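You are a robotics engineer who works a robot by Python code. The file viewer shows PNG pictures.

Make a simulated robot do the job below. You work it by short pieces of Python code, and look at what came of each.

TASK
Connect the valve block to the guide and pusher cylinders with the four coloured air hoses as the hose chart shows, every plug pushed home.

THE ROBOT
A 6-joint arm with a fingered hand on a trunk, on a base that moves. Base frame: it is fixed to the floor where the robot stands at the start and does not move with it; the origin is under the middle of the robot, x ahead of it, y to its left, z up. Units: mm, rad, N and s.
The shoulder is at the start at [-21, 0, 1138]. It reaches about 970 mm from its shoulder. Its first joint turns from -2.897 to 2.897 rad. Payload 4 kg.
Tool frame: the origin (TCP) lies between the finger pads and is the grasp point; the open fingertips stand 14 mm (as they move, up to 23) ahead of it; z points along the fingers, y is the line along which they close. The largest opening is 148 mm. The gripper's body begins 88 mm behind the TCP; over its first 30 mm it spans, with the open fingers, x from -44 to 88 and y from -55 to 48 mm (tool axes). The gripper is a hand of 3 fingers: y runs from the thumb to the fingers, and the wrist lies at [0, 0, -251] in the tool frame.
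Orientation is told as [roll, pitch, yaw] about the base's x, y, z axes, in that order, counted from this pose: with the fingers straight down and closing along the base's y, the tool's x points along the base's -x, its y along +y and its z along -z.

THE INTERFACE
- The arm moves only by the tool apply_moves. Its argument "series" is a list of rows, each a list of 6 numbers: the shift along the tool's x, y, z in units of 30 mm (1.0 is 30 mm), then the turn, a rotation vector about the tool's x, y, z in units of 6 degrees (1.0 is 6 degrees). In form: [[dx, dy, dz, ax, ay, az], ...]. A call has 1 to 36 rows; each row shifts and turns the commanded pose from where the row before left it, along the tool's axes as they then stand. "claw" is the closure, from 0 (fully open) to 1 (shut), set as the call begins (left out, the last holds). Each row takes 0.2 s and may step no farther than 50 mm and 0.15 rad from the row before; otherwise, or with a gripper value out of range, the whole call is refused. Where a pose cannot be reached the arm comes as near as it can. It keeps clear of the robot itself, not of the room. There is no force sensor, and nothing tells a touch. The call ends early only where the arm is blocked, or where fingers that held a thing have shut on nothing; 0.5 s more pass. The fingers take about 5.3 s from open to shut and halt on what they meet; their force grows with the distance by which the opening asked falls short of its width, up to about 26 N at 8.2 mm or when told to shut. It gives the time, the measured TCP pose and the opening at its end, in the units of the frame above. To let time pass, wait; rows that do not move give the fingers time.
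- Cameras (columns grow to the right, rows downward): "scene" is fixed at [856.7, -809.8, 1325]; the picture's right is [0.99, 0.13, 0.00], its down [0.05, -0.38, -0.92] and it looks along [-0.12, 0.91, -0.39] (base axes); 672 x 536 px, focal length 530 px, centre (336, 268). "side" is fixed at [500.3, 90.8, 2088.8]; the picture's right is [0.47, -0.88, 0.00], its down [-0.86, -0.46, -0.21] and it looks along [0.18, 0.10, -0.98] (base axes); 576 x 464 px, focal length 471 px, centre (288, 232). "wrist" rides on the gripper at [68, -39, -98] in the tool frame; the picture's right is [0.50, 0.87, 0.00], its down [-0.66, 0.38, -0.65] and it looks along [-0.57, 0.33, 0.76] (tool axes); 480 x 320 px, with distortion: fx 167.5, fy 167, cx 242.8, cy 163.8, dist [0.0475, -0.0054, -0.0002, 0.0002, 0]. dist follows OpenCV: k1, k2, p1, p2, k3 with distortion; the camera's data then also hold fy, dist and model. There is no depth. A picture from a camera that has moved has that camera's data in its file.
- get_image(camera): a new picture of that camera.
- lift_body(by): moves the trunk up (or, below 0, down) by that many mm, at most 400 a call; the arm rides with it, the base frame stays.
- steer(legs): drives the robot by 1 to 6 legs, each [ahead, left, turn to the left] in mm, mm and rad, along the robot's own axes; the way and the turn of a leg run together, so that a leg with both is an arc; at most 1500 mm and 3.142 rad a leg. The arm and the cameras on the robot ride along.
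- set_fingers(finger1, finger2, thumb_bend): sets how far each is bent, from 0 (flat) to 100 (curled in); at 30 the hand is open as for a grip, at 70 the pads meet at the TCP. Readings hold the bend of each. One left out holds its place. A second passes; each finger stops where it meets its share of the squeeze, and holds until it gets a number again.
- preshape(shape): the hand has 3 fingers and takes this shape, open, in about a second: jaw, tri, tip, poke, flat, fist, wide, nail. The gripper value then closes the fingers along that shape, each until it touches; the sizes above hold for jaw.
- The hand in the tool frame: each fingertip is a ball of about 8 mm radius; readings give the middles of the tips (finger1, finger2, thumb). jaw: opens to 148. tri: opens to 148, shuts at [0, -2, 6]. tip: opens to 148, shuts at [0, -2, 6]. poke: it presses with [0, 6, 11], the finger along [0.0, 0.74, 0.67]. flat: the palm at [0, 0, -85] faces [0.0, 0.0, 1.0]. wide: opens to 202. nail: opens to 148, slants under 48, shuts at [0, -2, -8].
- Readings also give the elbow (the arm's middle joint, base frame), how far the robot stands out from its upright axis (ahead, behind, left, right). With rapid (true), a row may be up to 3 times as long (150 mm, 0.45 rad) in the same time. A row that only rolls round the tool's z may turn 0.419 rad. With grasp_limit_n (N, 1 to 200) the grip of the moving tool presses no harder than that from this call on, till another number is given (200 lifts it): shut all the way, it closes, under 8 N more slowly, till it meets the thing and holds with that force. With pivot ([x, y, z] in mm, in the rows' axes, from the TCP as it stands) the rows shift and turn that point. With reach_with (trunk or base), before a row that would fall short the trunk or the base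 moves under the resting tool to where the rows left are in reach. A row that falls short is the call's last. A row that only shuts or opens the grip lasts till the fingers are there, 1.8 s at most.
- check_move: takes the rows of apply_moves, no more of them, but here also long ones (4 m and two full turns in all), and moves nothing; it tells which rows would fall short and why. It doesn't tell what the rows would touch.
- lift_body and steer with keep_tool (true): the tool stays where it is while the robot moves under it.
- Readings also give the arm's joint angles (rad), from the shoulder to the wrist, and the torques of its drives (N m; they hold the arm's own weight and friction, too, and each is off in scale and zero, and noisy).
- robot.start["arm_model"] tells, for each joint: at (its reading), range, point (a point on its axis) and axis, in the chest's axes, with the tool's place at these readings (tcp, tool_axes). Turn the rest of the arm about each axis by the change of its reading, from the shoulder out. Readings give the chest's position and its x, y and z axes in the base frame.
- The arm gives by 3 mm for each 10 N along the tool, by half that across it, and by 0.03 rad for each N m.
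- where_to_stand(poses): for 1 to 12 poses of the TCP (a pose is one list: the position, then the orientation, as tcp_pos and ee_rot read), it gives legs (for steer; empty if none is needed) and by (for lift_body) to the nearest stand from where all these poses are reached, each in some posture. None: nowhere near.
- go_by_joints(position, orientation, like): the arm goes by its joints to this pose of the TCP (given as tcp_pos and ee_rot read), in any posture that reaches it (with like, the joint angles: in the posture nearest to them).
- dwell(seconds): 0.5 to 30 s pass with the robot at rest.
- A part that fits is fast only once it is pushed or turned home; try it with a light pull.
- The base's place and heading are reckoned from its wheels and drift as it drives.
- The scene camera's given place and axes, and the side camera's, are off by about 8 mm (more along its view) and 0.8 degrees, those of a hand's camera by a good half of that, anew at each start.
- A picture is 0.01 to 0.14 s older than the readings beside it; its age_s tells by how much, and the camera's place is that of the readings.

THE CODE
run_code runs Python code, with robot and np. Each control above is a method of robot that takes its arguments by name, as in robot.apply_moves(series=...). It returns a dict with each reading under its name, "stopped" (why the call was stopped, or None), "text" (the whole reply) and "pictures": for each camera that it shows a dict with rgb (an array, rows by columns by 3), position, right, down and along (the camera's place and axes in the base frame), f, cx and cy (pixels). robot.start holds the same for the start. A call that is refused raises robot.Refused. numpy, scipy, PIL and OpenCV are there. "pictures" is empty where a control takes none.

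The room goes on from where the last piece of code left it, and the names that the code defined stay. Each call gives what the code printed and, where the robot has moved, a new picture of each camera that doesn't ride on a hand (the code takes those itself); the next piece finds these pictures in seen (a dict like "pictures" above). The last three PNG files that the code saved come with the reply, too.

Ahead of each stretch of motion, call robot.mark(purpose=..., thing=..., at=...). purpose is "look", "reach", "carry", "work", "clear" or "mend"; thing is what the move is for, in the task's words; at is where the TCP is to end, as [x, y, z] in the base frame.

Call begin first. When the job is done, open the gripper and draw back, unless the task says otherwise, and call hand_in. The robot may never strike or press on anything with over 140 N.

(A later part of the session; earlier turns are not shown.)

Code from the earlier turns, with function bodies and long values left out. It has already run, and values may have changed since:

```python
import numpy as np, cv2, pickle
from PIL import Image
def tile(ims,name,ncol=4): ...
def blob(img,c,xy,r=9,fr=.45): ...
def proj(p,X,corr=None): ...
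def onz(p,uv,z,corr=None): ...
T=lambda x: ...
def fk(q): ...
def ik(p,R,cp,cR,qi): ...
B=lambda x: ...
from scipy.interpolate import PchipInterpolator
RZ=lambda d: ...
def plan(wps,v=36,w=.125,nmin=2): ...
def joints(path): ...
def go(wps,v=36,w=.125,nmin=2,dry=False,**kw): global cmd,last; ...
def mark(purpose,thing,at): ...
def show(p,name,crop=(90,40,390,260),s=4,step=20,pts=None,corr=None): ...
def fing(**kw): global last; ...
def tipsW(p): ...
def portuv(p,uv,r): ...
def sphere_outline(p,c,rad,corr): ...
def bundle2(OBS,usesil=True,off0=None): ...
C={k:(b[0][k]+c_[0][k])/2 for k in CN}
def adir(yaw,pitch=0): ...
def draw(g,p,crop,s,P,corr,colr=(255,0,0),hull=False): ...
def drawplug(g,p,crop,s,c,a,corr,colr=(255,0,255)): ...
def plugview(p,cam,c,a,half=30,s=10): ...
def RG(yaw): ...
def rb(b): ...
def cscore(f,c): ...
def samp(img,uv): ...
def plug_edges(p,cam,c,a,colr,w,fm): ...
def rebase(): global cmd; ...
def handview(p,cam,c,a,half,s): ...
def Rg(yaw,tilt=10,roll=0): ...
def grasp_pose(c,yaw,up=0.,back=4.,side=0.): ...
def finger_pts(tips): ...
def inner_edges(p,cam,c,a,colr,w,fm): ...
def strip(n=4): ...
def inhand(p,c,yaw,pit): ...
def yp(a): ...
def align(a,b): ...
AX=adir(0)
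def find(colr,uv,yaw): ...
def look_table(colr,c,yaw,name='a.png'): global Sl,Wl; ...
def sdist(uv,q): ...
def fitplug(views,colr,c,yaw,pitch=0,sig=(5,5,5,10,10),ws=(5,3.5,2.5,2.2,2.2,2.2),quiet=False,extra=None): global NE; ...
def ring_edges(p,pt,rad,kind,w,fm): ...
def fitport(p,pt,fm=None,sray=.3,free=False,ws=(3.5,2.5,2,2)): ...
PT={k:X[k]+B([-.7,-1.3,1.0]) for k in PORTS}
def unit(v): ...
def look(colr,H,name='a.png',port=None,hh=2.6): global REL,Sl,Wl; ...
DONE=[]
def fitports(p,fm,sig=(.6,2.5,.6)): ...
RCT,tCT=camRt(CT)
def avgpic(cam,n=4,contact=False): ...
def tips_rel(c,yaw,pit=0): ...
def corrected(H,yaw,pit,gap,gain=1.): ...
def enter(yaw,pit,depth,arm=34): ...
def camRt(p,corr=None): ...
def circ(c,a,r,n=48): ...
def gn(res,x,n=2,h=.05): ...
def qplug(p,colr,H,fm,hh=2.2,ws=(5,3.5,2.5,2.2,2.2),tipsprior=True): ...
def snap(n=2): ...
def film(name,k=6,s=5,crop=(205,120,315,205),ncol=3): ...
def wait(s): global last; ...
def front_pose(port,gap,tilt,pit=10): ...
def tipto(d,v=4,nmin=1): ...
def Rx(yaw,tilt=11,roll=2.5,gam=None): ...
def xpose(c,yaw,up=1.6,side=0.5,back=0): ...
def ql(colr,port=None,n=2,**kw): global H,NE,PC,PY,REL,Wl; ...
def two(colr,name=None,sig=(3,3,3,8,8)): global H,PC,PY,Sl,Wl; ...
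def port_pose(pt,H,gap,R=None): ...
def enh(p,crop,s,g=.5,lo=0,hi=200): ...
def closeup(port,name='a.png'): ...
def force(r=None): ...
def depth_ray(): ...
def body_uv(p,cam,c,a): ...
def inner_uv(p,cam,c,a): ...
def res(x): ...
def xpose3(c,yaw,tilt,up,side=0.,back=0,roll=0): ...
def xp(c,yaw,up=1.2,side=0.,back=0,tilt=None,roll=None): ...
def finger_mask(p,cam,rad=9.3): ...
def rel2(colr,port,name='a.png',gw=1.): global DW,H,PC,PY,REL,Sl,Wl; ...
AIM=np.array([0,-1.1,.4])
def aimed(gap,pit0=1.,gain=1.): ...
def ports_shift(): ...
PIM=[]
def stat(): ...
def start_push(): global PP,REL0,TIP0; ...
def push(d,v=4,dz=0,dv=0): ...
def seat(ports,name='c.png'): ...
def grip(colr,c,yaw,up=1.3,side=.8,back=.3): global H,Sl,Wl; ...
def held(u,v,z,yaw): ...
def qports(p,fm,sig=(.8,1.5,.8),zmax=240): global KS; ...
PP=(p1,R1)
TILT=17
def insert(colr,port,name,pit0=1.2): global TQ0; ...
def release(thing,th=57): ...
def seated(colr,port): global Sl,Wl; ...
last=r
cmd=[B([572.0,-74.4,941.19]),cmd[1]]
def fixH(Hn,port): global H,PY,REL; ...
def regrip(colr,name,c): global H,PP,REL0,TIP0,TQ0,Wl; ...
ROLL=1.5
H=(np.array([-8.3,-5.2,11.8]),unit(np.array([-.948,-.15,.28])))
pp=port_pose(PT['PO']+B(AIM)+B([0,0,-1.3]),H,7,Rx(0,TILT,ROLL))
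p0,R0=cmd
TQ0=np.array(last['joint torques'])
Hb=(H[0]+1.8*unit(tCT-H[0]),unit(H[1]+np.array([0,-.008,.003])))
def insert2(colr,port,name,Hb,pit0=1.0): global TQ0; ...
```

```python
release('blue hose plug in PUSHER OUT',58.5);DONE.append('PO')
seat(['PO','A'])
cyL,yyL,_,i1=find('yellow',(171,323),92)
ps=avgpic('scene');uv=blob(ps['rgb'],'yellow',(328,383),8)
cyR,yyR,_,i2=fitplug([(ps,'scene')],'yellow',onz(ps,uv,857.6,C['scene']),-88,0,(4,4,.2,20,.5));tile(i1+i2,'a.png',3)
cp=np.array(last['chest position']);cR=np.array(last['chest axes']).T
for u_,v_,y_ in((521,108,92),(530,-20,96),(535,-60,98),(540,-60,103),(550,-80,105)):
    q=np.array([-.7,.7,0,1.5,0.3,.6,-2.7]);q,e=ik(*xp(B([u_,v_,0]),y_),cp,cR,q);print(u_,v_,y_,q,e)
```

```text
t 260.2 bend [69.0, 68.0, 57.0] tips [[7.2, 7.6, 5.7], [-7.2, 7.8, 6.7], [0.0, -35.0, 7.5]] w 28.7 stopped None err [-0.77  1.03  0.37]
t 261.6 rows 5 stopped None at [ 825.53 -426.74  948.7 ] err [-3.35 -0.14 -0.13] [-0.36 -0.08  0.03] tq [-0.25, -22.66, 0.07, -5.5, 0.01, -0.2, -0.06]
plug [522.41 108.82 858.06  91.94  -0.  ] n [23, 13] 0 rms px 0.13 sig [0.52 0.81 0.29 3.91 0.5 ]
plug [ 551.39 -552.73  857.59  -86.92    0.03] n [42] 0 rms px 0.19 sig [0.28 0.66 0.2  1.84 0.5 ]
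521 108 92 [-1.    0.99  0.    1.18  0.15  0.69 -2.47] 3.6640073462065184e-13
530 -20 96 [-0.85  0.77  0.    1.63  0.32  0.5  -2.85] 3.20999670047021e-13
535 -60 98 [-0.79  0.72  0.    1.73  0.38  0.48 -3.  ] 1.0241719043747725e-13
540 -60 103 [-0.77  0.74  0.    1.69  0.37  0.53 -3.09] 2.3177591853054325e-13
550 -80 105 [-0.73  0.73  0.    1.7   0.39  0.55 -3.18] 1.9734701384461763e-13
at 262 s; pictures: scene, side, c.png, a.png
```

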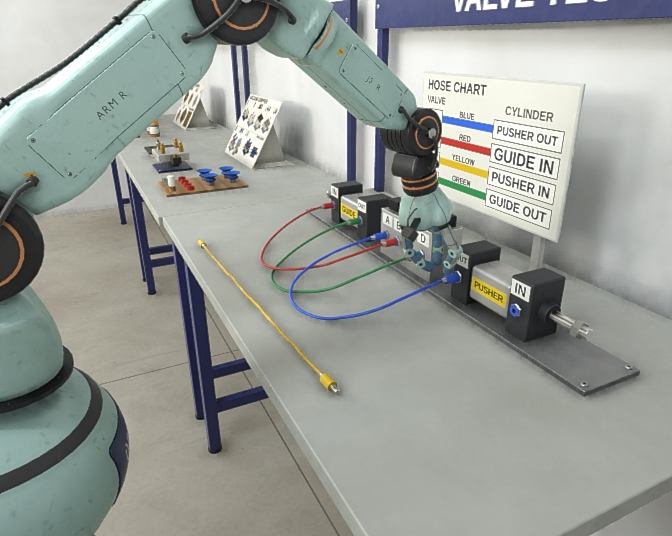

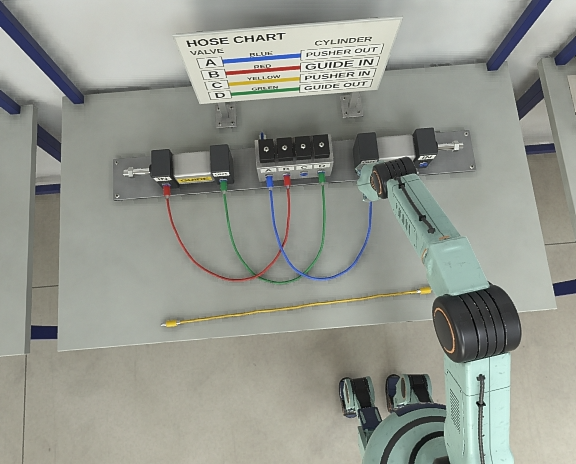

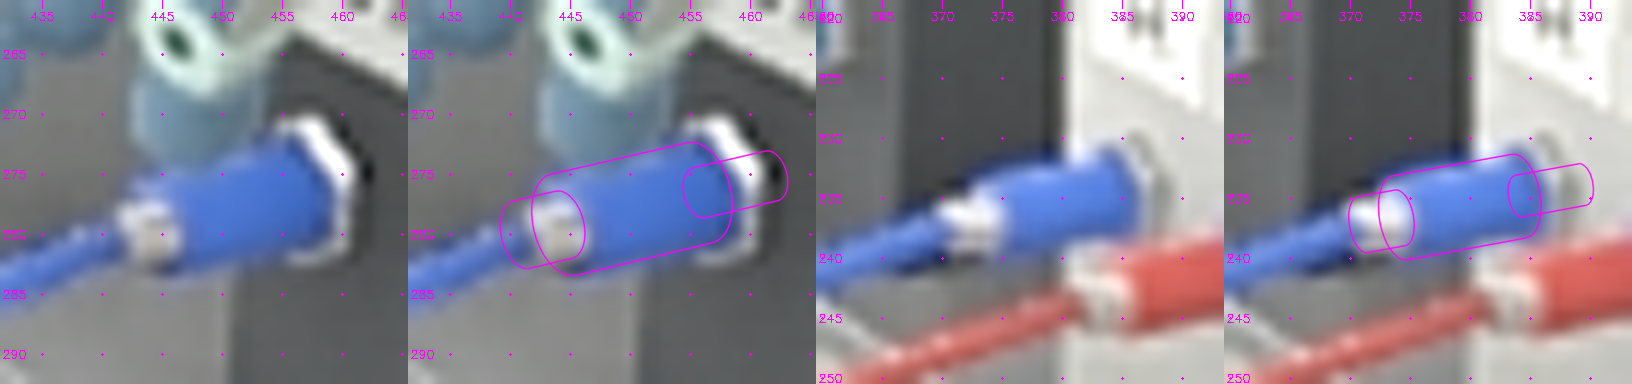

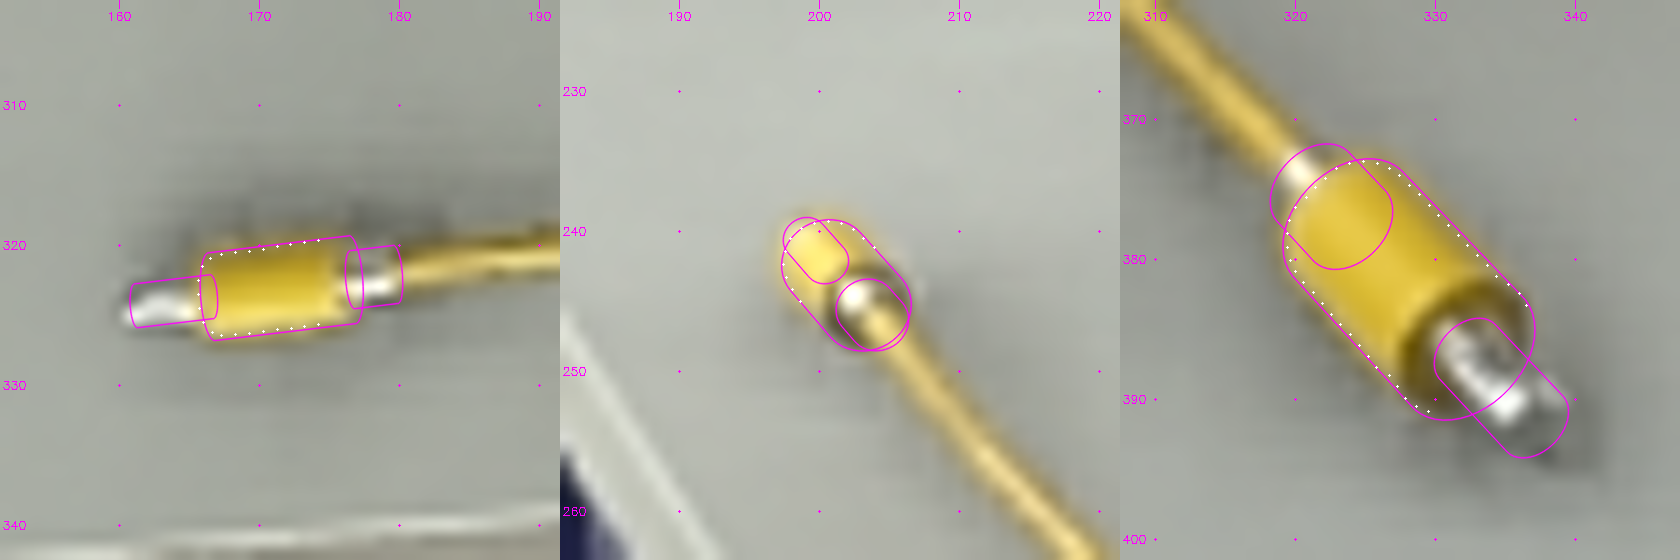

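```python
def rodsim(a,b,wp,mu=.3,EI=7e5,mp=150,n=32,step=6):
    # a: held plug centre (u,v), b: free plug centre; wp: (u,v,z above table axis,yaw)
    x=np.c_[np.linspace(a,b,n+1),np.zeros(n+1)];l=np.linalg.norm(x[1]-x[0]);N=n+1
    wt=np.full(N,l);wt[-1]+=mp;Nf=wt.copy()
    D2=np.diff(np.eye(N),2,axis=0);Kb=np.kron(EI/l**3*D2.T@D2,np.eye(3));ks=2e3;kg=200.
    wp=np.array(wp,float);s=np.r_[0,np.cumsum(np.linalg.norm(np.diff(wp[:,:3],axis=0),axis=1)+1e-3)];f=PchipInterpolator(s,wp);out=[]
    for y in f(np.arange(0,s[-1]+step,step).clip(0,s[-1])):
        xo=x.copy();x[0]=y[:3];x[1]=y[:3]-l*np.array([np.cos(np.radians(y[3])),np.sin(np.radians(y[3])),0])
        for it in range(25):
            K=Kb.copy();g=Kb@x.ravel();g=g.reshape(N,3);g[:,2]+=wt
            dd=np.diff(x,axis=0);L=np.linalg.norm(dd,axis=1);t=dd/L[:,None];J=np.zeros((n,N,3));J[np.arange(n),np.arange(n)]=-t;J[np.arange(n),np.arange(n)+1]=t;J=J.reshape(n,-1)
            K+=ks*J.T@J;g+=(ks*J.T@(L-l)).reshape(N,3)
            pen=x[:,2]<0;g[:,2]+=kg*x[:,2]*pen;Nf=.7*Nf+.3*(-kg*x[:,2]*pen)
            dx=(x-xo)[:,:2];wf=mu*Nf/np.sqrt((dx**2).sum(1)+(1. if it<3 else .002));g[:,:2]+=wf[:,None]*dx
            K[np.diag_indices(3*N)]+=np.c_[wf,wf,kg*pen].ravel()+.3
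            x[2:]-=np.linalg.solve(K[6:,6:],g.ravel()[6:]).reshape(-1,3)
        out.append(x.copy())
    return np.array(out)
def endof(o):
    x=o[-1];d=x[-1]-x[-2];return (x[-1,:2].round().tolist(),round(np.degrees(np.arctan2(d[1],d[0]))),'min u',o[:,:,0].min().round(),x[:,0].min().round())
wr=[(689,-368,0,-85),(689,-366,25,-85),(708,-343,75,-70),(773,-266,80,-33),(827,-223,60,0),(862,-219,55,0)]
wb=[(582,-58,0,90),(580,-61,40,90),(610,-95,132,78),(710,-150,127,42),(790,-171,77,8),(822,-174,56,0),(862,-173,55,0)]
print('seen red (705,318) 90, min u ~668; blue (575,-696) -96')
for mu in(.1,.25,.6):
    for EI in(7e5,2e6):
        print(mu,EI,endof(rodsim((689,-368),(701,289),wr,mu,EI)),endof(rodsim((582,-58),(583,-717),wb,mu,EI)))
```

```text
seen red (705,318) 90, min u ~668; blue (575,-696) -96
0.1 700000.0 ([707.0, 324.0], 83, 'min u', np.float64(659.0), np.float64(670.0)) ([578.0, -698.0], -94, 'min u', np.float64(575.0), np.float64(578.0))
0.1 2000000.0 ([703.0, 317.0], 75, 'min u', np.float64(645.0), np.float64(657.0)) ([561.0, -687.0], -97, 'min u', np.float64(561.0), np.float64(561.0))
0.25 700000.0 ([700.0, 308.0], 93, 'min u', np.float64(658.0), np.float64(669.0)) ([582.0, -703.0], -90, 'min u', np.float64(579.0), np.float64(582.0))
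0.25 2000000.0 ([709.0, 324.0], 81, 'min u', np.float64(654.0), np.float64(667.0)) ([577.0, -701.0], -95, 'min u', np.float64(575.0), np.float64(577.0))
0.6 700000.0 ([701.0, 290.0], 89, 'min u', np.float64(664.0), np.float64(677.0)) ([583.0, -711.0], -89, 'min u', np.float64(580.0), np.float64(582.0))
0.6 2000000.0 ([700.0, 303.0], 95, 'min u', np.float64(651.0), np.float64(671.0)) ([582.0, -709.0], -91, 'min u', np.float64(576.0), np.float64(582.0))
at 262 s; pictures: none, as the robot has not moved
```

```python
end=[(800,-262,75,5),(822,-266,56,0),(862,-265,55,0)]
paths={
'direct':[(516,108,0,92),(518,104,40,92),(570,20,130,80),(700,-170,130,45)]+end,
'wallfirst':[(516,108,0,92),(520,104,40,90),(630,40,130,70),(750,-90,135,55),(785,-220,100,25)]+end,
'wall2':[(516,108,0,92),(520,104,40,90),(620,10,150,80),(730,-130,150,65),(780,-235,105,30)]+end,
'push':[(516,108,0,92),(518,100,25,92),(540,-50,50,90),(640,-200,120,65),(745,-255,110,25)]+end}
im=np.full((700,1300,3),255,np.uint8)
def pl(x,col):cv2.polylines(im,[np.c_[300-x[:,1],1000-x[:,0]].astype(np.int32)],False,col,1,cv2.LINE_AA)
pl(np.array([[475,300],[475,-900]]),(0,0,0))
for (k,w_),col in zip(paths.items(),[(255,0,0),(0,160,0),(0,0,255),(200,120,0)]):
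    for mu,EI in((.12,7e5),(.3,2e6),(.3,7e5)):
        o=rodsim((516,108),(551,-553),w_,mu,EI);print(k,mu,EI,endof(o));pl(o[-1],col)
o=rodsim((556,-553),(522,109),[(556,-553,0,-87),(558,-553,25,-87),(640,-570,65,-62),(750,-582,66,-25),(822,-582,56,0),(862,-582,55,0)],.12,7e5);print('Rfirst',endof(o));pl(o[-1],(255,0,255))
Image.fromarray(im).save('a.png')
pd=avgpic('side');print([T(onz(pd,np.array(uv_),850,C['side'])).round() for uv_ in((556,309),(58,351),(535,190))])
```

```text
direct 0.12 700000.0 ([563.0, -659.0], -62, 'min u', np.float64(473.0), np.float64(506.0))
direct 0.3 2000000.0 ([563.0, -686.0], -67, 'min u', np.float64(484.0), np.float64(517.0))
direct 0.3 700000.0 ([556.0, -595.0], -60, 'min u', np.float64(462.0), np.float64(485.0))
wallfirst 0.12 700000.0 ([551.0, -572.0], -55, 'min u', np.float64(464.0), np.float64(479.0))
wallfirst 0.3 2000000.0 ([546.0, -611.0], -61, 'min u', np.float64(467.0), np.float64(486.0))
wallfirst 0.3 700000.0 ([552.0, -554.0], -74, 'min u', np.float64(500.0), np.float64(502.0))
wall2 0.12 700000.0 ([549.0, -598.0], -58, 'min u', np.float64(459.0), np.float64(482.0))
wall2 0.3 2000000.0 ([542.0, -652.0], -67, 'min u', np.float64(471.0), np.float64(496.0))
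wall2 0.3 700000.0 ([552.0, -555.0], -70, 'min u', np.float64(490.0), np.float64(494.0))
push 0.12 700000.0 ([564.0, -770.0], -88, 'min u', np.float64(505.0), np.float64(561.0))
push 0.3 2000000.0 ([558.0, -780.0], -92, 'min u', np.float64(515.0), np.float64(558.0))
push 0.3 700000.0 ([568.0, -723.0], -71, 'min u', np.float64(479.0), np.float64(531.0))
Rfirst ([533.0, -61.0], 104, 'min u', np.float64(522.0), np.float64(533.0))
[array([ 474., -886.,  850.]), array([477., 405., 850.]), array([ 797., -895.,  850.])]
at 262 s; pictures: a.png
```

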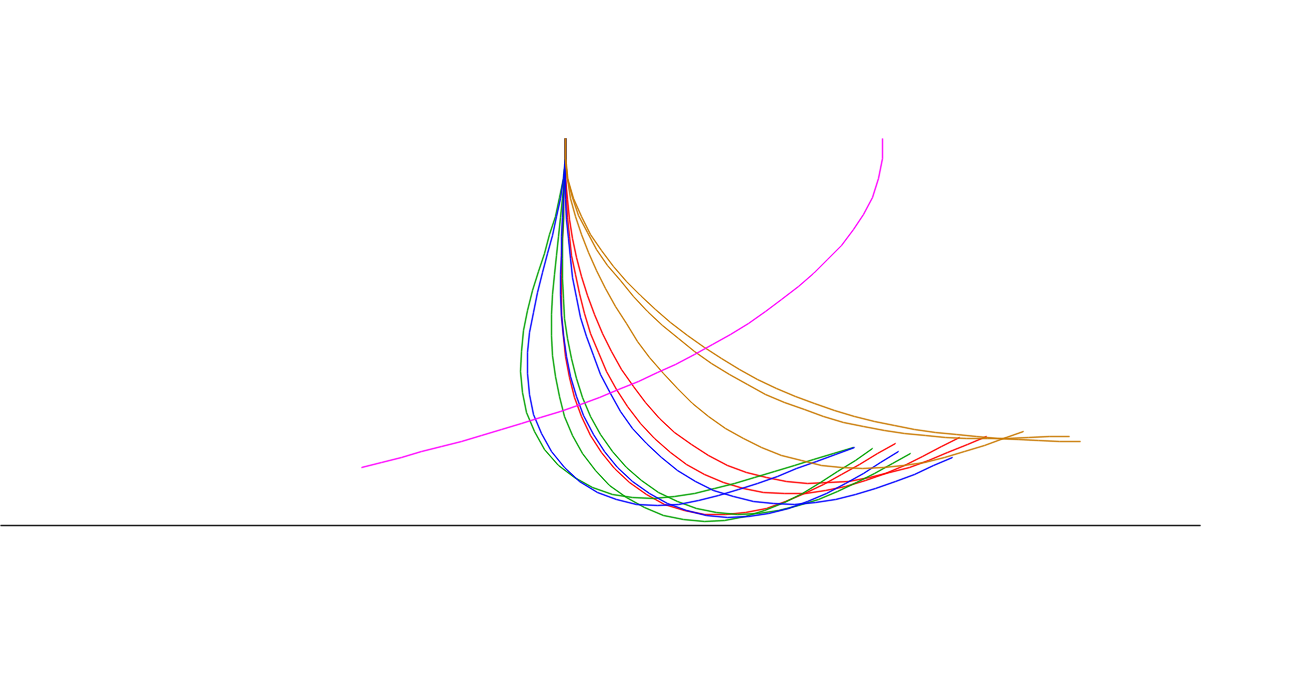

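```python
w_=[(516,108,0,92),(518,100,25,92),(548,-50,50,92),(640,-195,112,74),(745,-255,105,32)]+end
for mu,EI in((.12,7e5),(.3,2e6),(.3,7e5)):print(endof(rodsim((516,108),(551,-553),w_,mu,EI)))
c,yaw=cyL+B([0,-.5,0]),yyL
mark('reach','yellow hose plug',xp(c,yaw)[0])
go([(B([785,-400,968]),Rx(8,18,ROLL)),(B([545,40,935]),Rx(82,17,ROLL)),xp(c,yaw,18,2)])
c,yaw=look_table('yellow',c,yaw);print(last['fingertips'])
```

```text
([561.0, -770.0], -88, 'min u', np.float64(499.0), np.float64(560.0))
([551.0, -781.0], -95, 'min u', np.float64(513.0), np.float64(551.0))
([571.0, -710.0], -64, 'min u', np.float64(466.0), np.float64(523.0))
t 266.0 rows 20 stopped None at [512.01  93.77 883.7 ] err [ 0.1  -0.33 -0.58] [-0.04  0.15 -0.06] tq [-2.21, -25.65, 0.08, -5.14, 0.23, -0.38, -0.09]
plug [521.14 110.11 857.61  92.88  -0.07] n [59] 26 rms px 0.11 sig [0.11 0.21 0.15 0.54 0.28]
[-22.02  12.98  18.49  -4.63  17.82  23.61]
[[7.8, 3.9, 5.8], [-10.8, 6.3, 6.1], [0.3, -31.5, 5.8]]
at 266 s; pictures: scene, side, a.png
```

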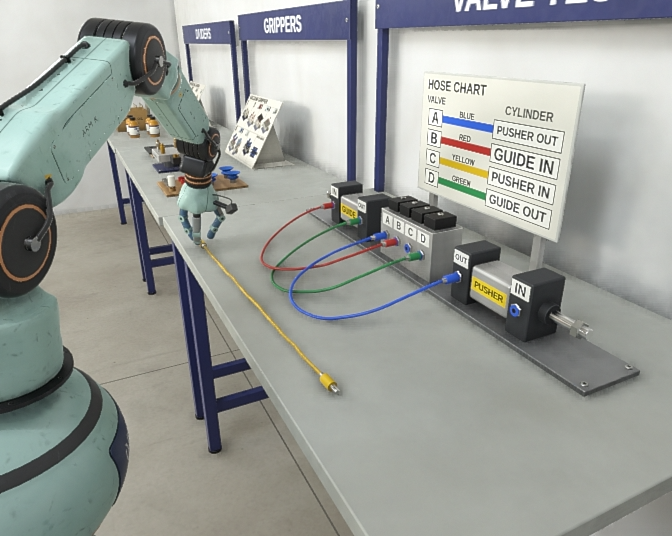

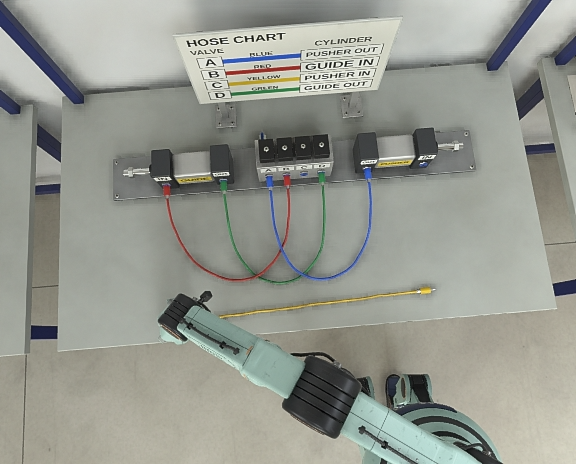

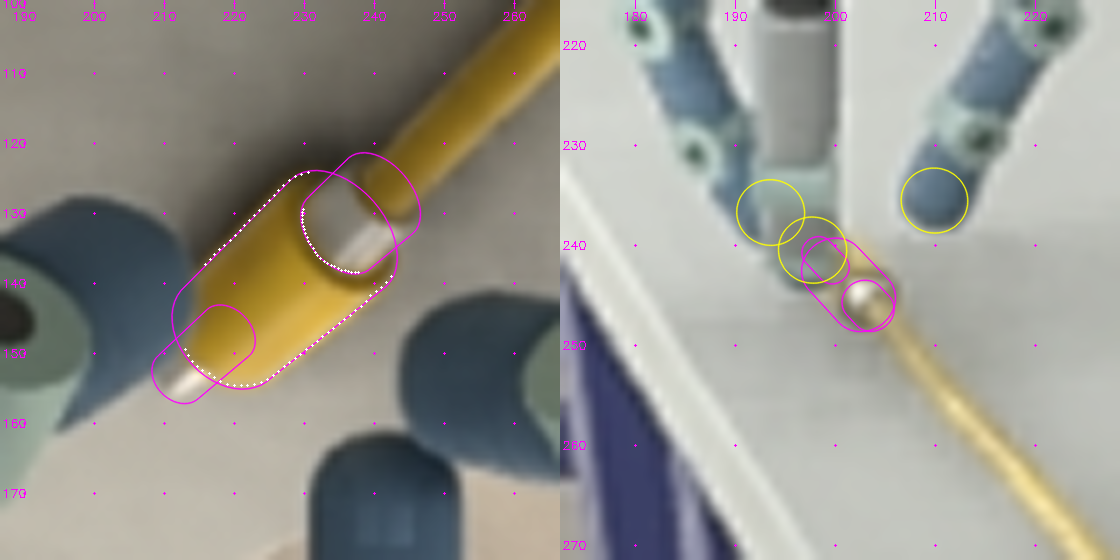

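```python
grip('yellow',c,yaw,-0.3,.8,0)
```

```text
t 267.3 rows 4 stopped None at [511.38  95.74 866.3 ] err [-0.67 -0.04  0.32] [-0.03  0.09 -0.21] tq [-2.61, -24.29, 0.15, -4.7, 0.08, -0.34, 0.03]
t 268.4 bend [72.0, 68.0, 68.0] tips [[2.6, 7.0, 3.8], [-9.3, 7.5, 5.7], [-0.5, -16.0, 8.6]] w 8.7 stopped None err [-0.26  0.04  3.12]
plug [515.72 108.93 859.95  86.6   -1.15] n [19] 16 rms px 0.17 sig [0.62 1.12 0.81 1.11 1.04]
[[-16.5, 9.6, 3.8], [-5.1, 13.1, 5.7], [-6.3, -11.7, 0.9]]
(array([-8.94, -6.3 , 12.01]), array([-0.92, -0.25,  0.31]))
at 268 s; pictures: scene, side, a.png
```

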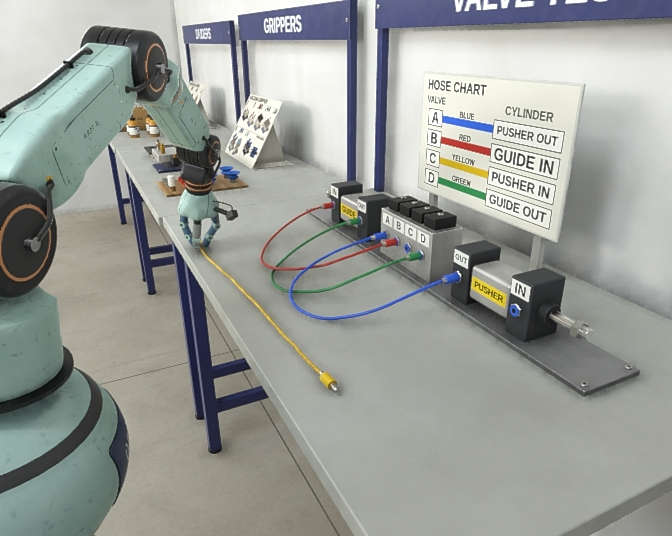

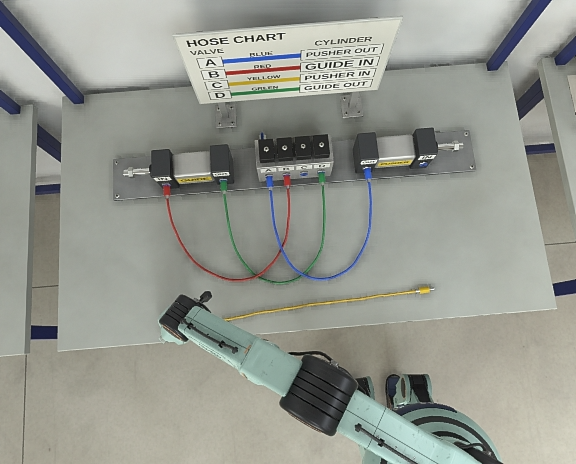

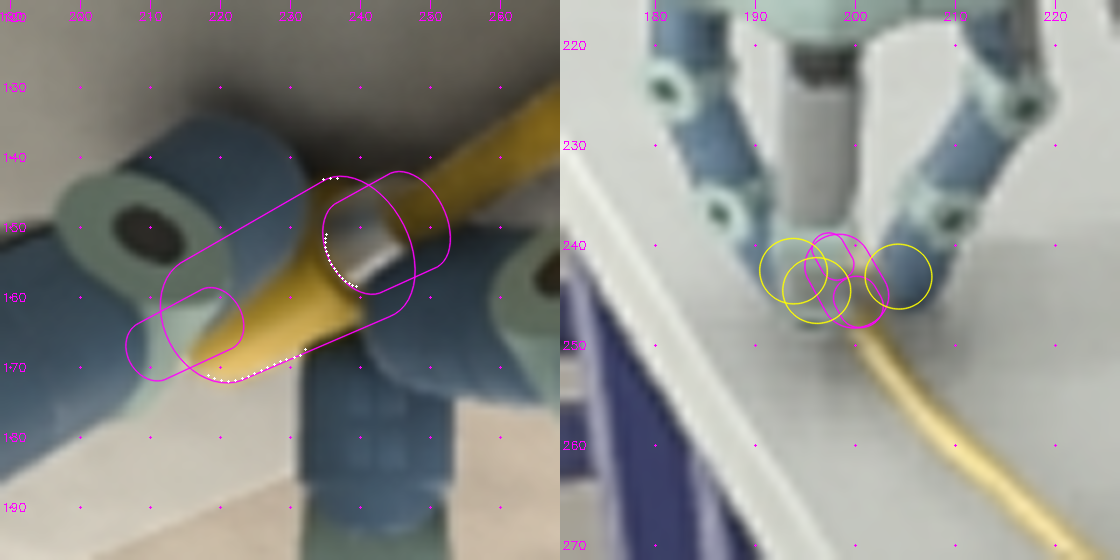

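```python
H=(np.array([-8.5,-6.5,11.5]),unit(np.array([-.93,-.23,.285])))
pp=port_pose(PT['C']+B(AIM)+B([0,.5,-1.3]),H,7,Rx(0,TILT,ROLL))
mark('carry','yellow hose plug to port C',pp[0])
p0,R0=cmd
for y1,y2 in((87,66),(85,62),(82,58),(80,54)):
    wps=[(p0+B([2,-8,25]),R0),held(546,-50,906,y1),held(635,-195,970,y2)]
    Q,e=joints(plan(wps,28,.11));print(y1,y2,Q[:,6].min())
    if Q[:,6].min()>-2.95:break
w_=[(516,108,0,87),(518,100,25,87),(546,-50,48,y1),(635,-195,112,y2),(745,-255,105,28)]+end
for mu,EI in((.12,7e5),(.3,2e6),(.3,7e5)):print(endof(rodsim((516,108),(551,-553),w_,mu,EI)))
```

```text
87 66 -2.826513231579076
([574.0, -759.0], -81, 'min u', np.float64(486.0), np.float64(561.0))
([568.0, -775.0], -87, 'min u', np.float64(498.0), np.float64(565.0))
([570.0, -702.0], -64, 'min u', np.float64(464.0), np.float64(520.0))
at 268 s; pictures: none, as the robot has not moved
```

```python
wps=[(p0+B([2,-8,25]),RZ(3)@R0),held(546,-50,906,91),held(635,-195,970,70)]
Q,e=joints(plan(wps,28,.11));print(Q[:,6].min())
go(wps,v=26,w=.11)
Wl=avgpic('wrist',3);P,R=Wl['tool'];print(last['bend'],last['fingertips'])
c2,y2,pit,ims=fitplug([(Wl,'wrist')],'yellow',P+R@H[0],*yp(R@H[1]),(3,3,3,8,8));print(inhand(Wl,c2,y2,pit));tile(ims,'a.png',1)
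```

```text
-2.914576065439645
t 272.1 rows 16 stopped None at [ 625.42 -205.41  978.  ] err [-1.63  0.2  -0.43] [-0.03 -0.33 -0.02] tq [-1.24, -19.14, 0.21, -4.58, 0.07, -0.22, 0.05]
[71.0, 68.0, 68.0] [[2.6, 7.0, 3.8], [-9.1, 6.6, 6.4], [0.1, -15.4, 7.7]]
plug [ 633.32 -195.26  969.71   69.25   -3.17] n [15] 14 rms px 0.13 sig [0.43 2.15 1.42 1.11 1.41]
(array([-7.84, -5.42, 11.22]), array([-0.91, -0.24,  0.34]))
at 272 s; pictures: scene, side, a.png
```

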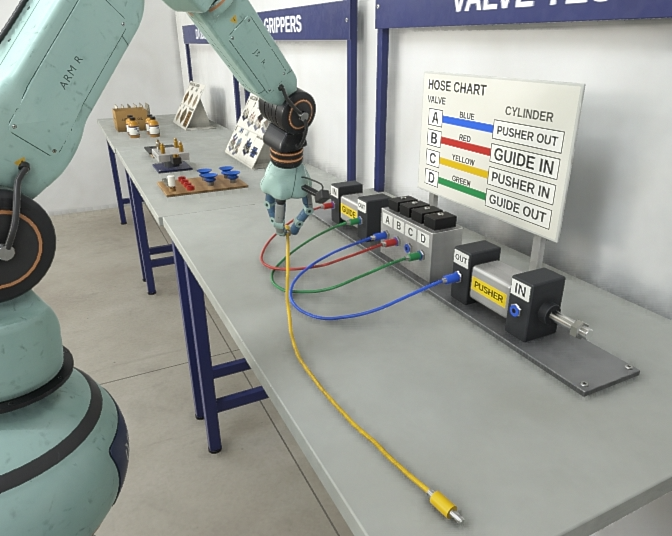

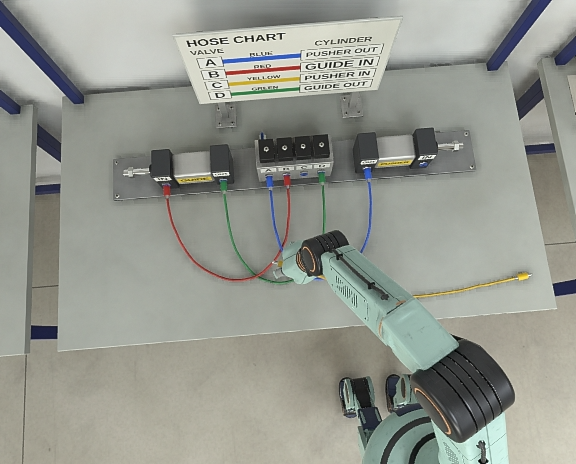

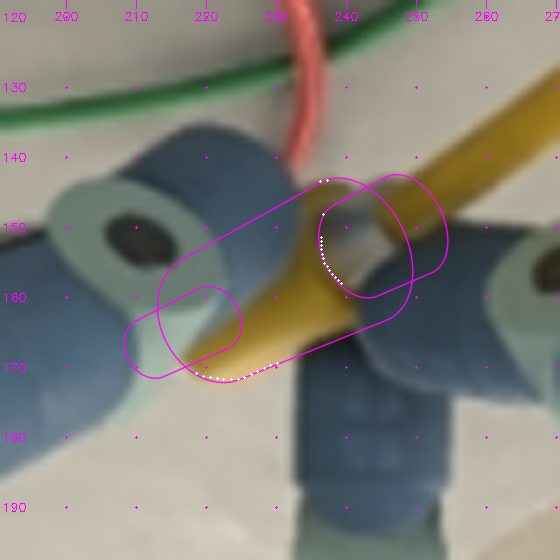

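```python
H=(np.array([-7.9,-5.6,11.3]),unit(np.array([-.92,-.25,.31])))
pp=port_pose(PT['C']+B(AIM)+B([0,.5,-1.3]),H,7,Rx(0,TILT,ROLL))
go([held(745,-232,965,36),held(800,-260,934,8),held(823,-265.5,913.5,0)],v=26,w=.11)
TQ0=np.array(last['joint torques'])
rel2('yellow','C');print(last['bend'],last['fingertips'])
```

```text
t 275.1 rows 13 stopped None at [ 809.41 -262.58  921.4 ] err [-1.45  0.06 -0.22] [-0.33 -0.34  0.04] tq [-1.0, -24.62, 0.3, -5.08, -0.17, -0.45, 0.06]
plug [ 822.62 -264.67  912.64    0.22    0.25] n [19, 0] 15 rms px 0.09 sig [1.03 0.59 0.74 1.02 1.1 ]
REL [-25.87   0.62   0.01] shift [0. 0. 0.] [('C', 0), ('C', 0)] H [-8.55 -5.35 12.09] [-91.86 -24.57  30.96] [[-15.8, 8.9, 4.0], [-4.2, 11.4, 5.2], [-6.8, -12.0, 1.8]] knuckle u 825.3 tilt 18.3
[71.0, 68.0, 68.0] [[2.6, 7.0, 3.8], [-9.1, 6.6, 6.4], [0.1, -15.4, 7.7]]
at 275 s; pictures: scene, side, a.png
```

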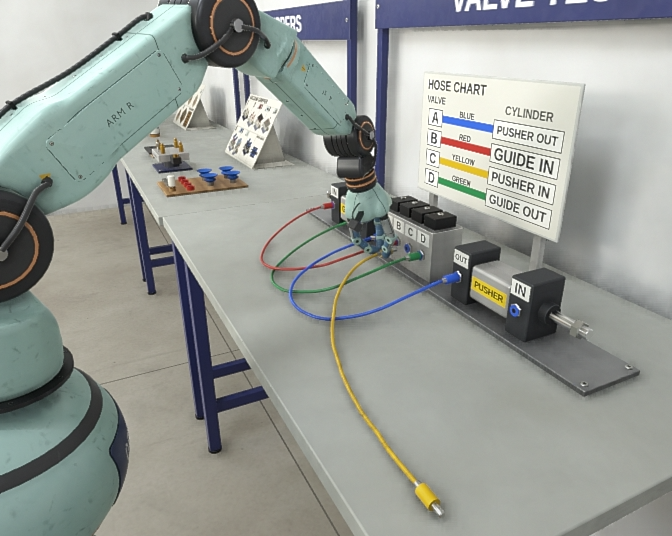

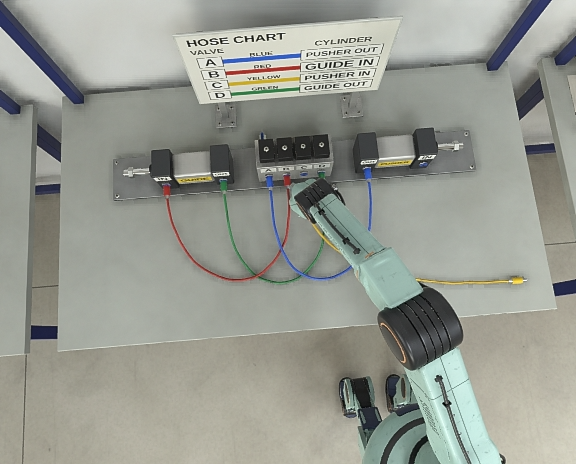

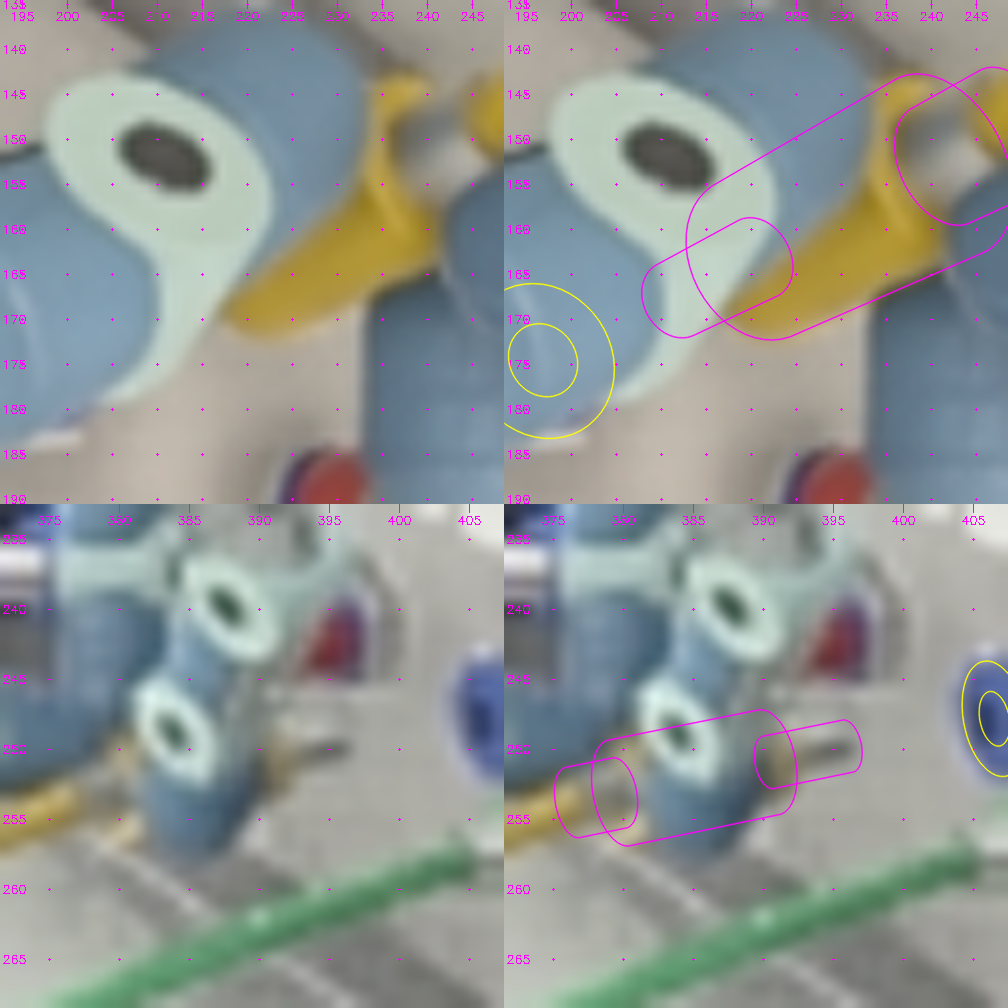

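```python
Hb=(H[0]+.6*unit(tCT-H[0]),H[1]);DW=B([-.7,-.7,-1.0]);print(proj(Wl,PT['C']+DW,C['wrist'])-proj(Wl,PT['C'],C['wrist']))
fixH(Hb,'C')
mark('work','push yellow hose plug into port C',aimed(-15)[0])
go([aimed(3.0,.8,.7)],v=8)
TQ0=np.array(last['joint torques'])
rel2('yellow','C');fixH(Hb,'C')
print([(proj(Wl,PT['C']+B(e_),C['wrist'])-proj(Wl,PT['C'],C['wrist'])).round(2) for e_ in np.eye(3)])
```

```text
[ 0.09 -1.35]
REL [-25.59   1.07   1.36] PY [0.2 0.3]
t 276.5 rows 5 stopped None at [ 831.89 -264.01  920.7 ] err [-1.51  0.7   0.31] [ 0.    0.07 -0.04] tq [-1.56, -24.72, 0.16, -5.47, -0.17, -0.36, -0.05]
plug [ 845.48 -266.22  912.19    0.01    0.67] n [19, 0] 15 rms px 0.08 sig [1.04 0.58 0.73 1.03 1.1 ]
REL [-3.02 -1.02 -0.24] shift [-0.01 -0.34 -0.11] [('C', 8), ('C', 0)] H [-8.64 -5.34 12.14] [-92.02 -24.61  30.43] [[-15.9, 8.8, 4.2], [-4.3, 11.4, 5.3], [-6.9, -12.1, 1.8]] knuckle u 848.0 tilt 18.4
REL [-3.54 -1.3  -0.02] PY [0.  0.4]
[array([-0.59,  0.29]), array([0.88, 0.51]), array([-0.32,  0.92])]
at 276 s; pictures: scene, side, a.png
```

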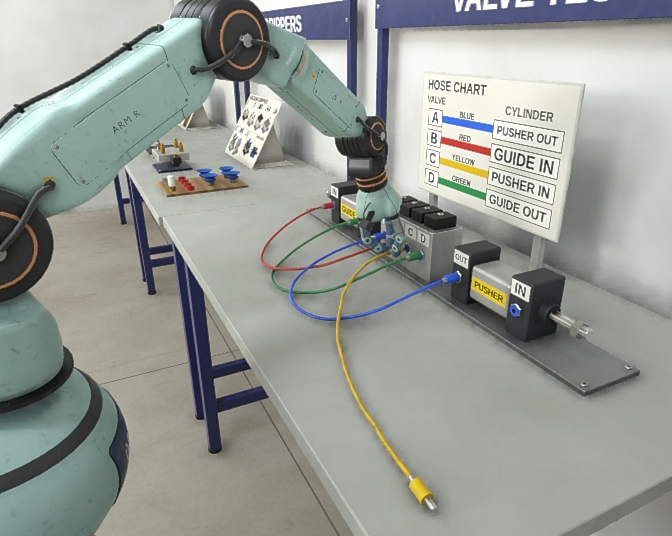

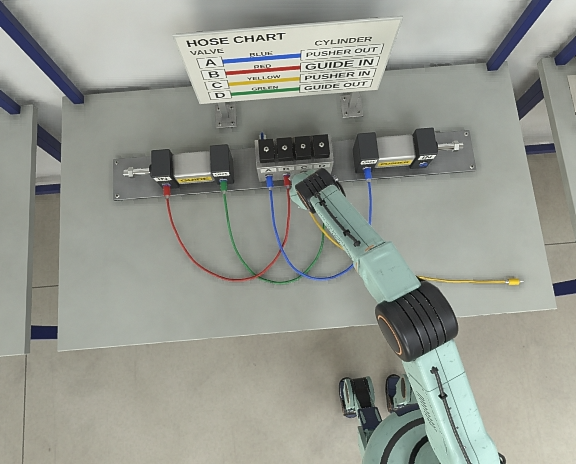

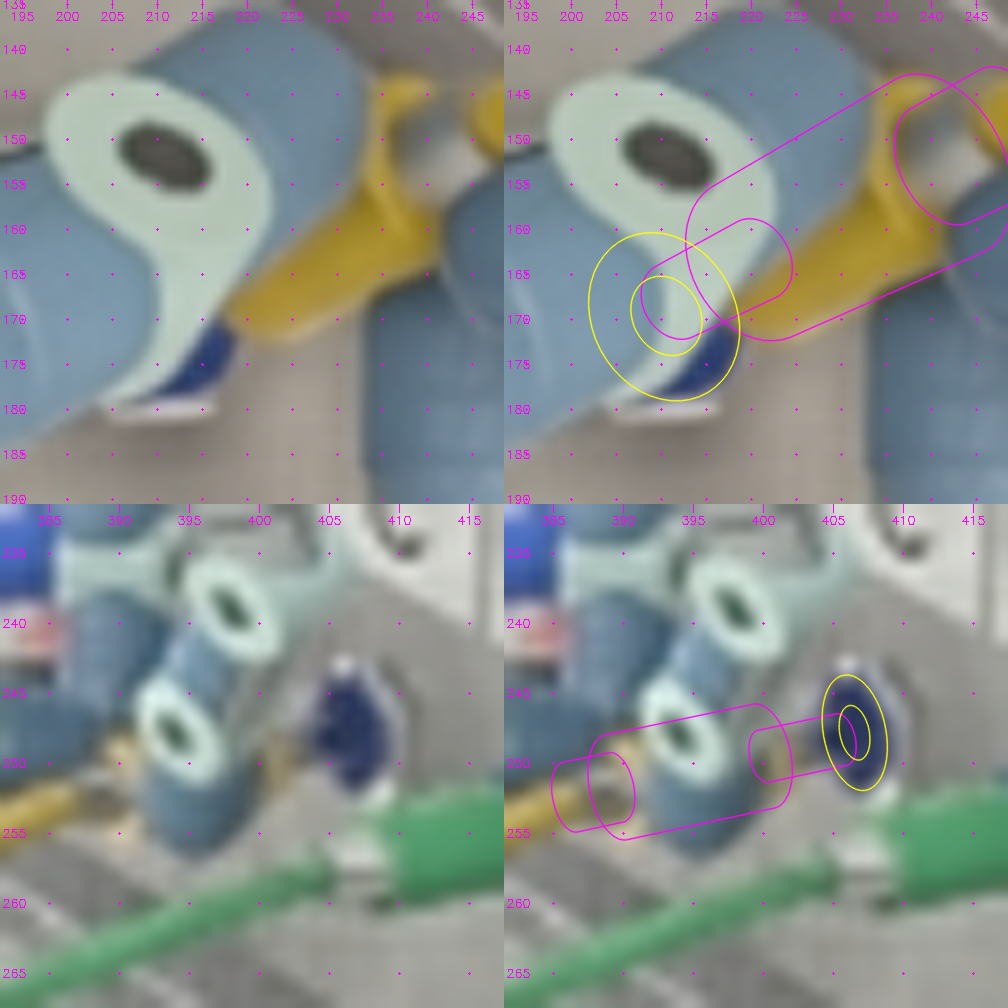

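```python
DW=DW+B([-.3,0,-.6]);fixH(Hb,'C')
start_push()
F,d=push(5)
if F<8.5:F,d=push(22,v=6)
tile(PIM,'a.png',2)
```

```text
REL [-3.24 -1.3   0.58] PY [0.  0.4]
t 277.6 rows 4 stopped None at [ 840.67 -264.85  920.  ] err [-0.93 -0.35  0.01] [-0.37  0.12 -0.18] tq [-1.56, -25.5, 0.14, -6.69, -0.17, -1.67, -0.07]
   F [ 5.1  2.1 -1.7] tip [ 5.6 -2.3  0.1] knuckle 856.2 [71.0, 68.0, 68.0]
t 279.1 rows 5 stopped None at [ 852.03 -263.55  927.1 ] err [-6.57  0.95  7.11] [-0.22  0.16 -0.46] tq [2.14, -19.8, 0.26, -5.8, -1.32, -3.36, -0.26]
   F [ 17.9   0.8 -13.9] tip [16.9 -1.2  7.2] knuckle 865.4 [65.0, 71.0, 67.0]
at 279 s; pictures: scene, side, a.png
```

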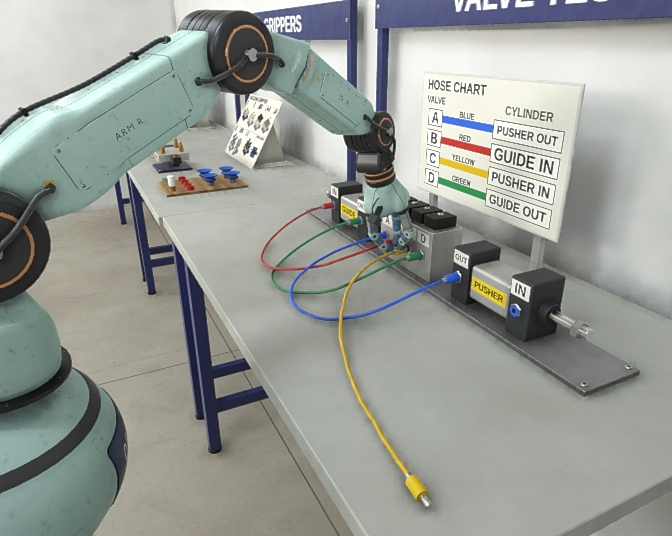

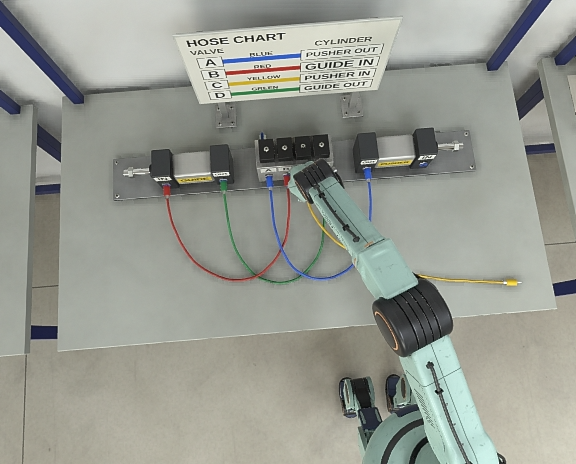

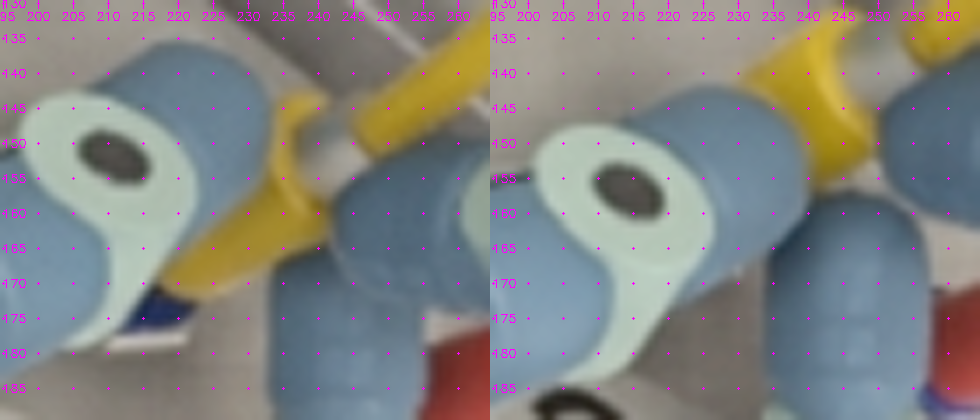

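```python
mark('mend','yellow hose plug in port C',PT['C']+B([-30,6,4]))
go([(B([845.5,-261,927.5]),cmd[1])],v=6);print(force())
fing(finger1=68,finger2=68,thumb_bend=59)
Wl=avgpic('wrist',3);Sl=avgpic('scene',4)
c,yaw,pit,ims=fitplug([(Wl,'wrist'),(Sl,'scene')],'yellow',PT['C']-AX*17,0,3,(4,1,1,3,3));print(T(c-PT['C']));tile(ims,'a.png',2)
```

```text
t 280.6 rows 5 stopped None at [ 845.74 -261.47  929.9 ] err [ 0.24 -0.47  2.4 ] [-0.26 -0.51 -0.25] tq [-0.41, -22.27, 0.17, -3.42, -0.03, 1.23, -0.19]
[-5.2 -2.9 -0.6]
t 281.7 bend [68.0, 68.0, 59.0] tips [[9.7, 6.4, 6.8], [-10.2, 5.3, 6.5], [0.6, -28.8, 6.2]] w 21.2 stopped None err [-1.18 -0.26  1.2 ]
plug [ 860.07 -265.98  910.64   -0.32    2.92] n [61, 5] 26 rms px 0.25 sig [0.85 0.43 0.62 0.58 0.74]
[-15.42  -0.79  -2.1 ]
at 282 s; pictures: scene, side, a.png
```

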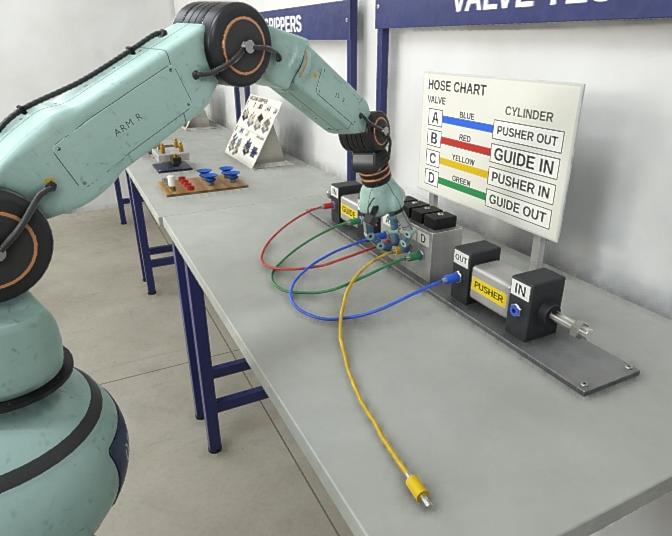

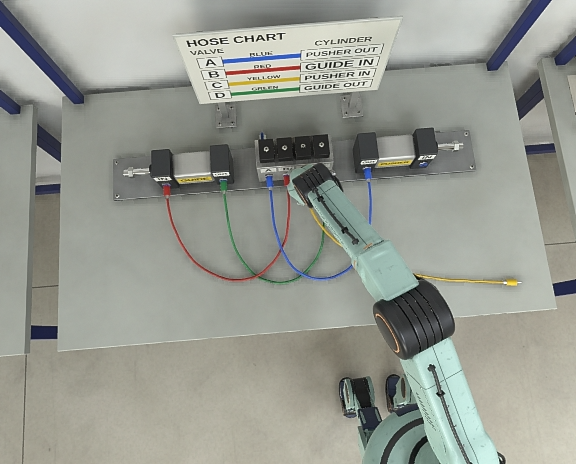

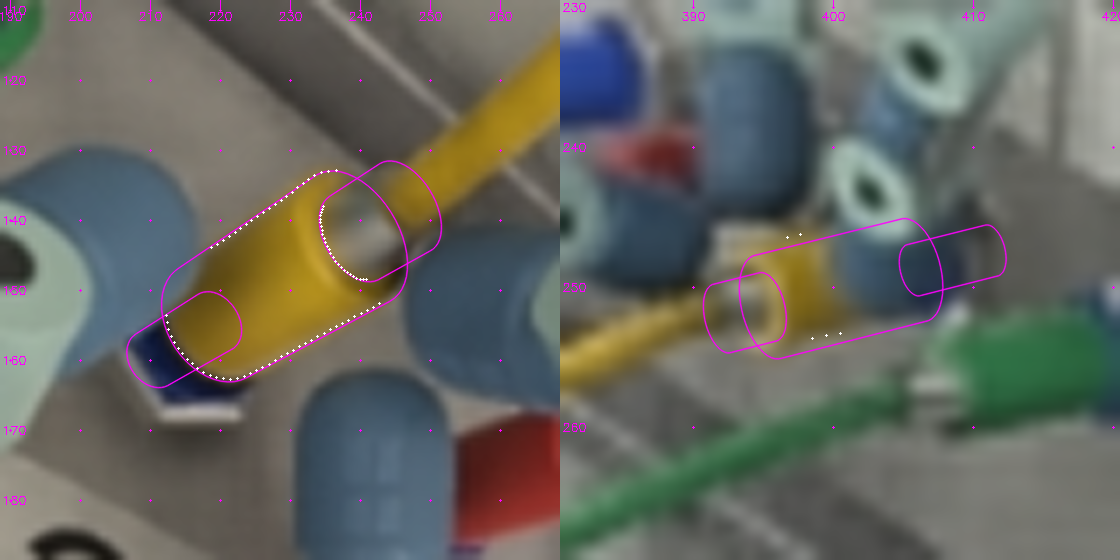

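```python
regrip('yellow','port C',c+B([-.8,.5,.4]))
```

```text
t 282.9 rows 4 stopped None at [ 843.73 -260.52  916.  ] err [-1.94 -0.94 -0.74] [0.07 0.09 0.23] tq [-0.63, -24.36, 0.07, -5.55, -0.17, -0.27, -0.11]
t 283.9 bend [70.0, 68.0, 68.0] tips [[4.6, 7.6, 5.1], [-8.6, 7.4, 5.7], [-0.2, -16.5, 8.9]] w 9.6 stopped None err [-2.12 -2.49  0.16]
   F [ 1.   4.5 -1.9] tip [11.  0.  0.] knuckle 857.5 [70.0, 68.0, 68.0]
t 285.5 rows 6 stopped None at [ 851.51 -261.78  916.5 ] err [-8.67 -1.   -1.14] [-0.2   0.69 -0.35] tq [0.78, -32.18, 0.39, -13.32, -2.04, -7.28, -0.5]
   F [29.9  7.7 -5. ] tip [18.9  0.  -0.9] knuckle 864.2 [69.0, 70.0, 66.0]
at 286 s; pictures: scene, side, a.png
```

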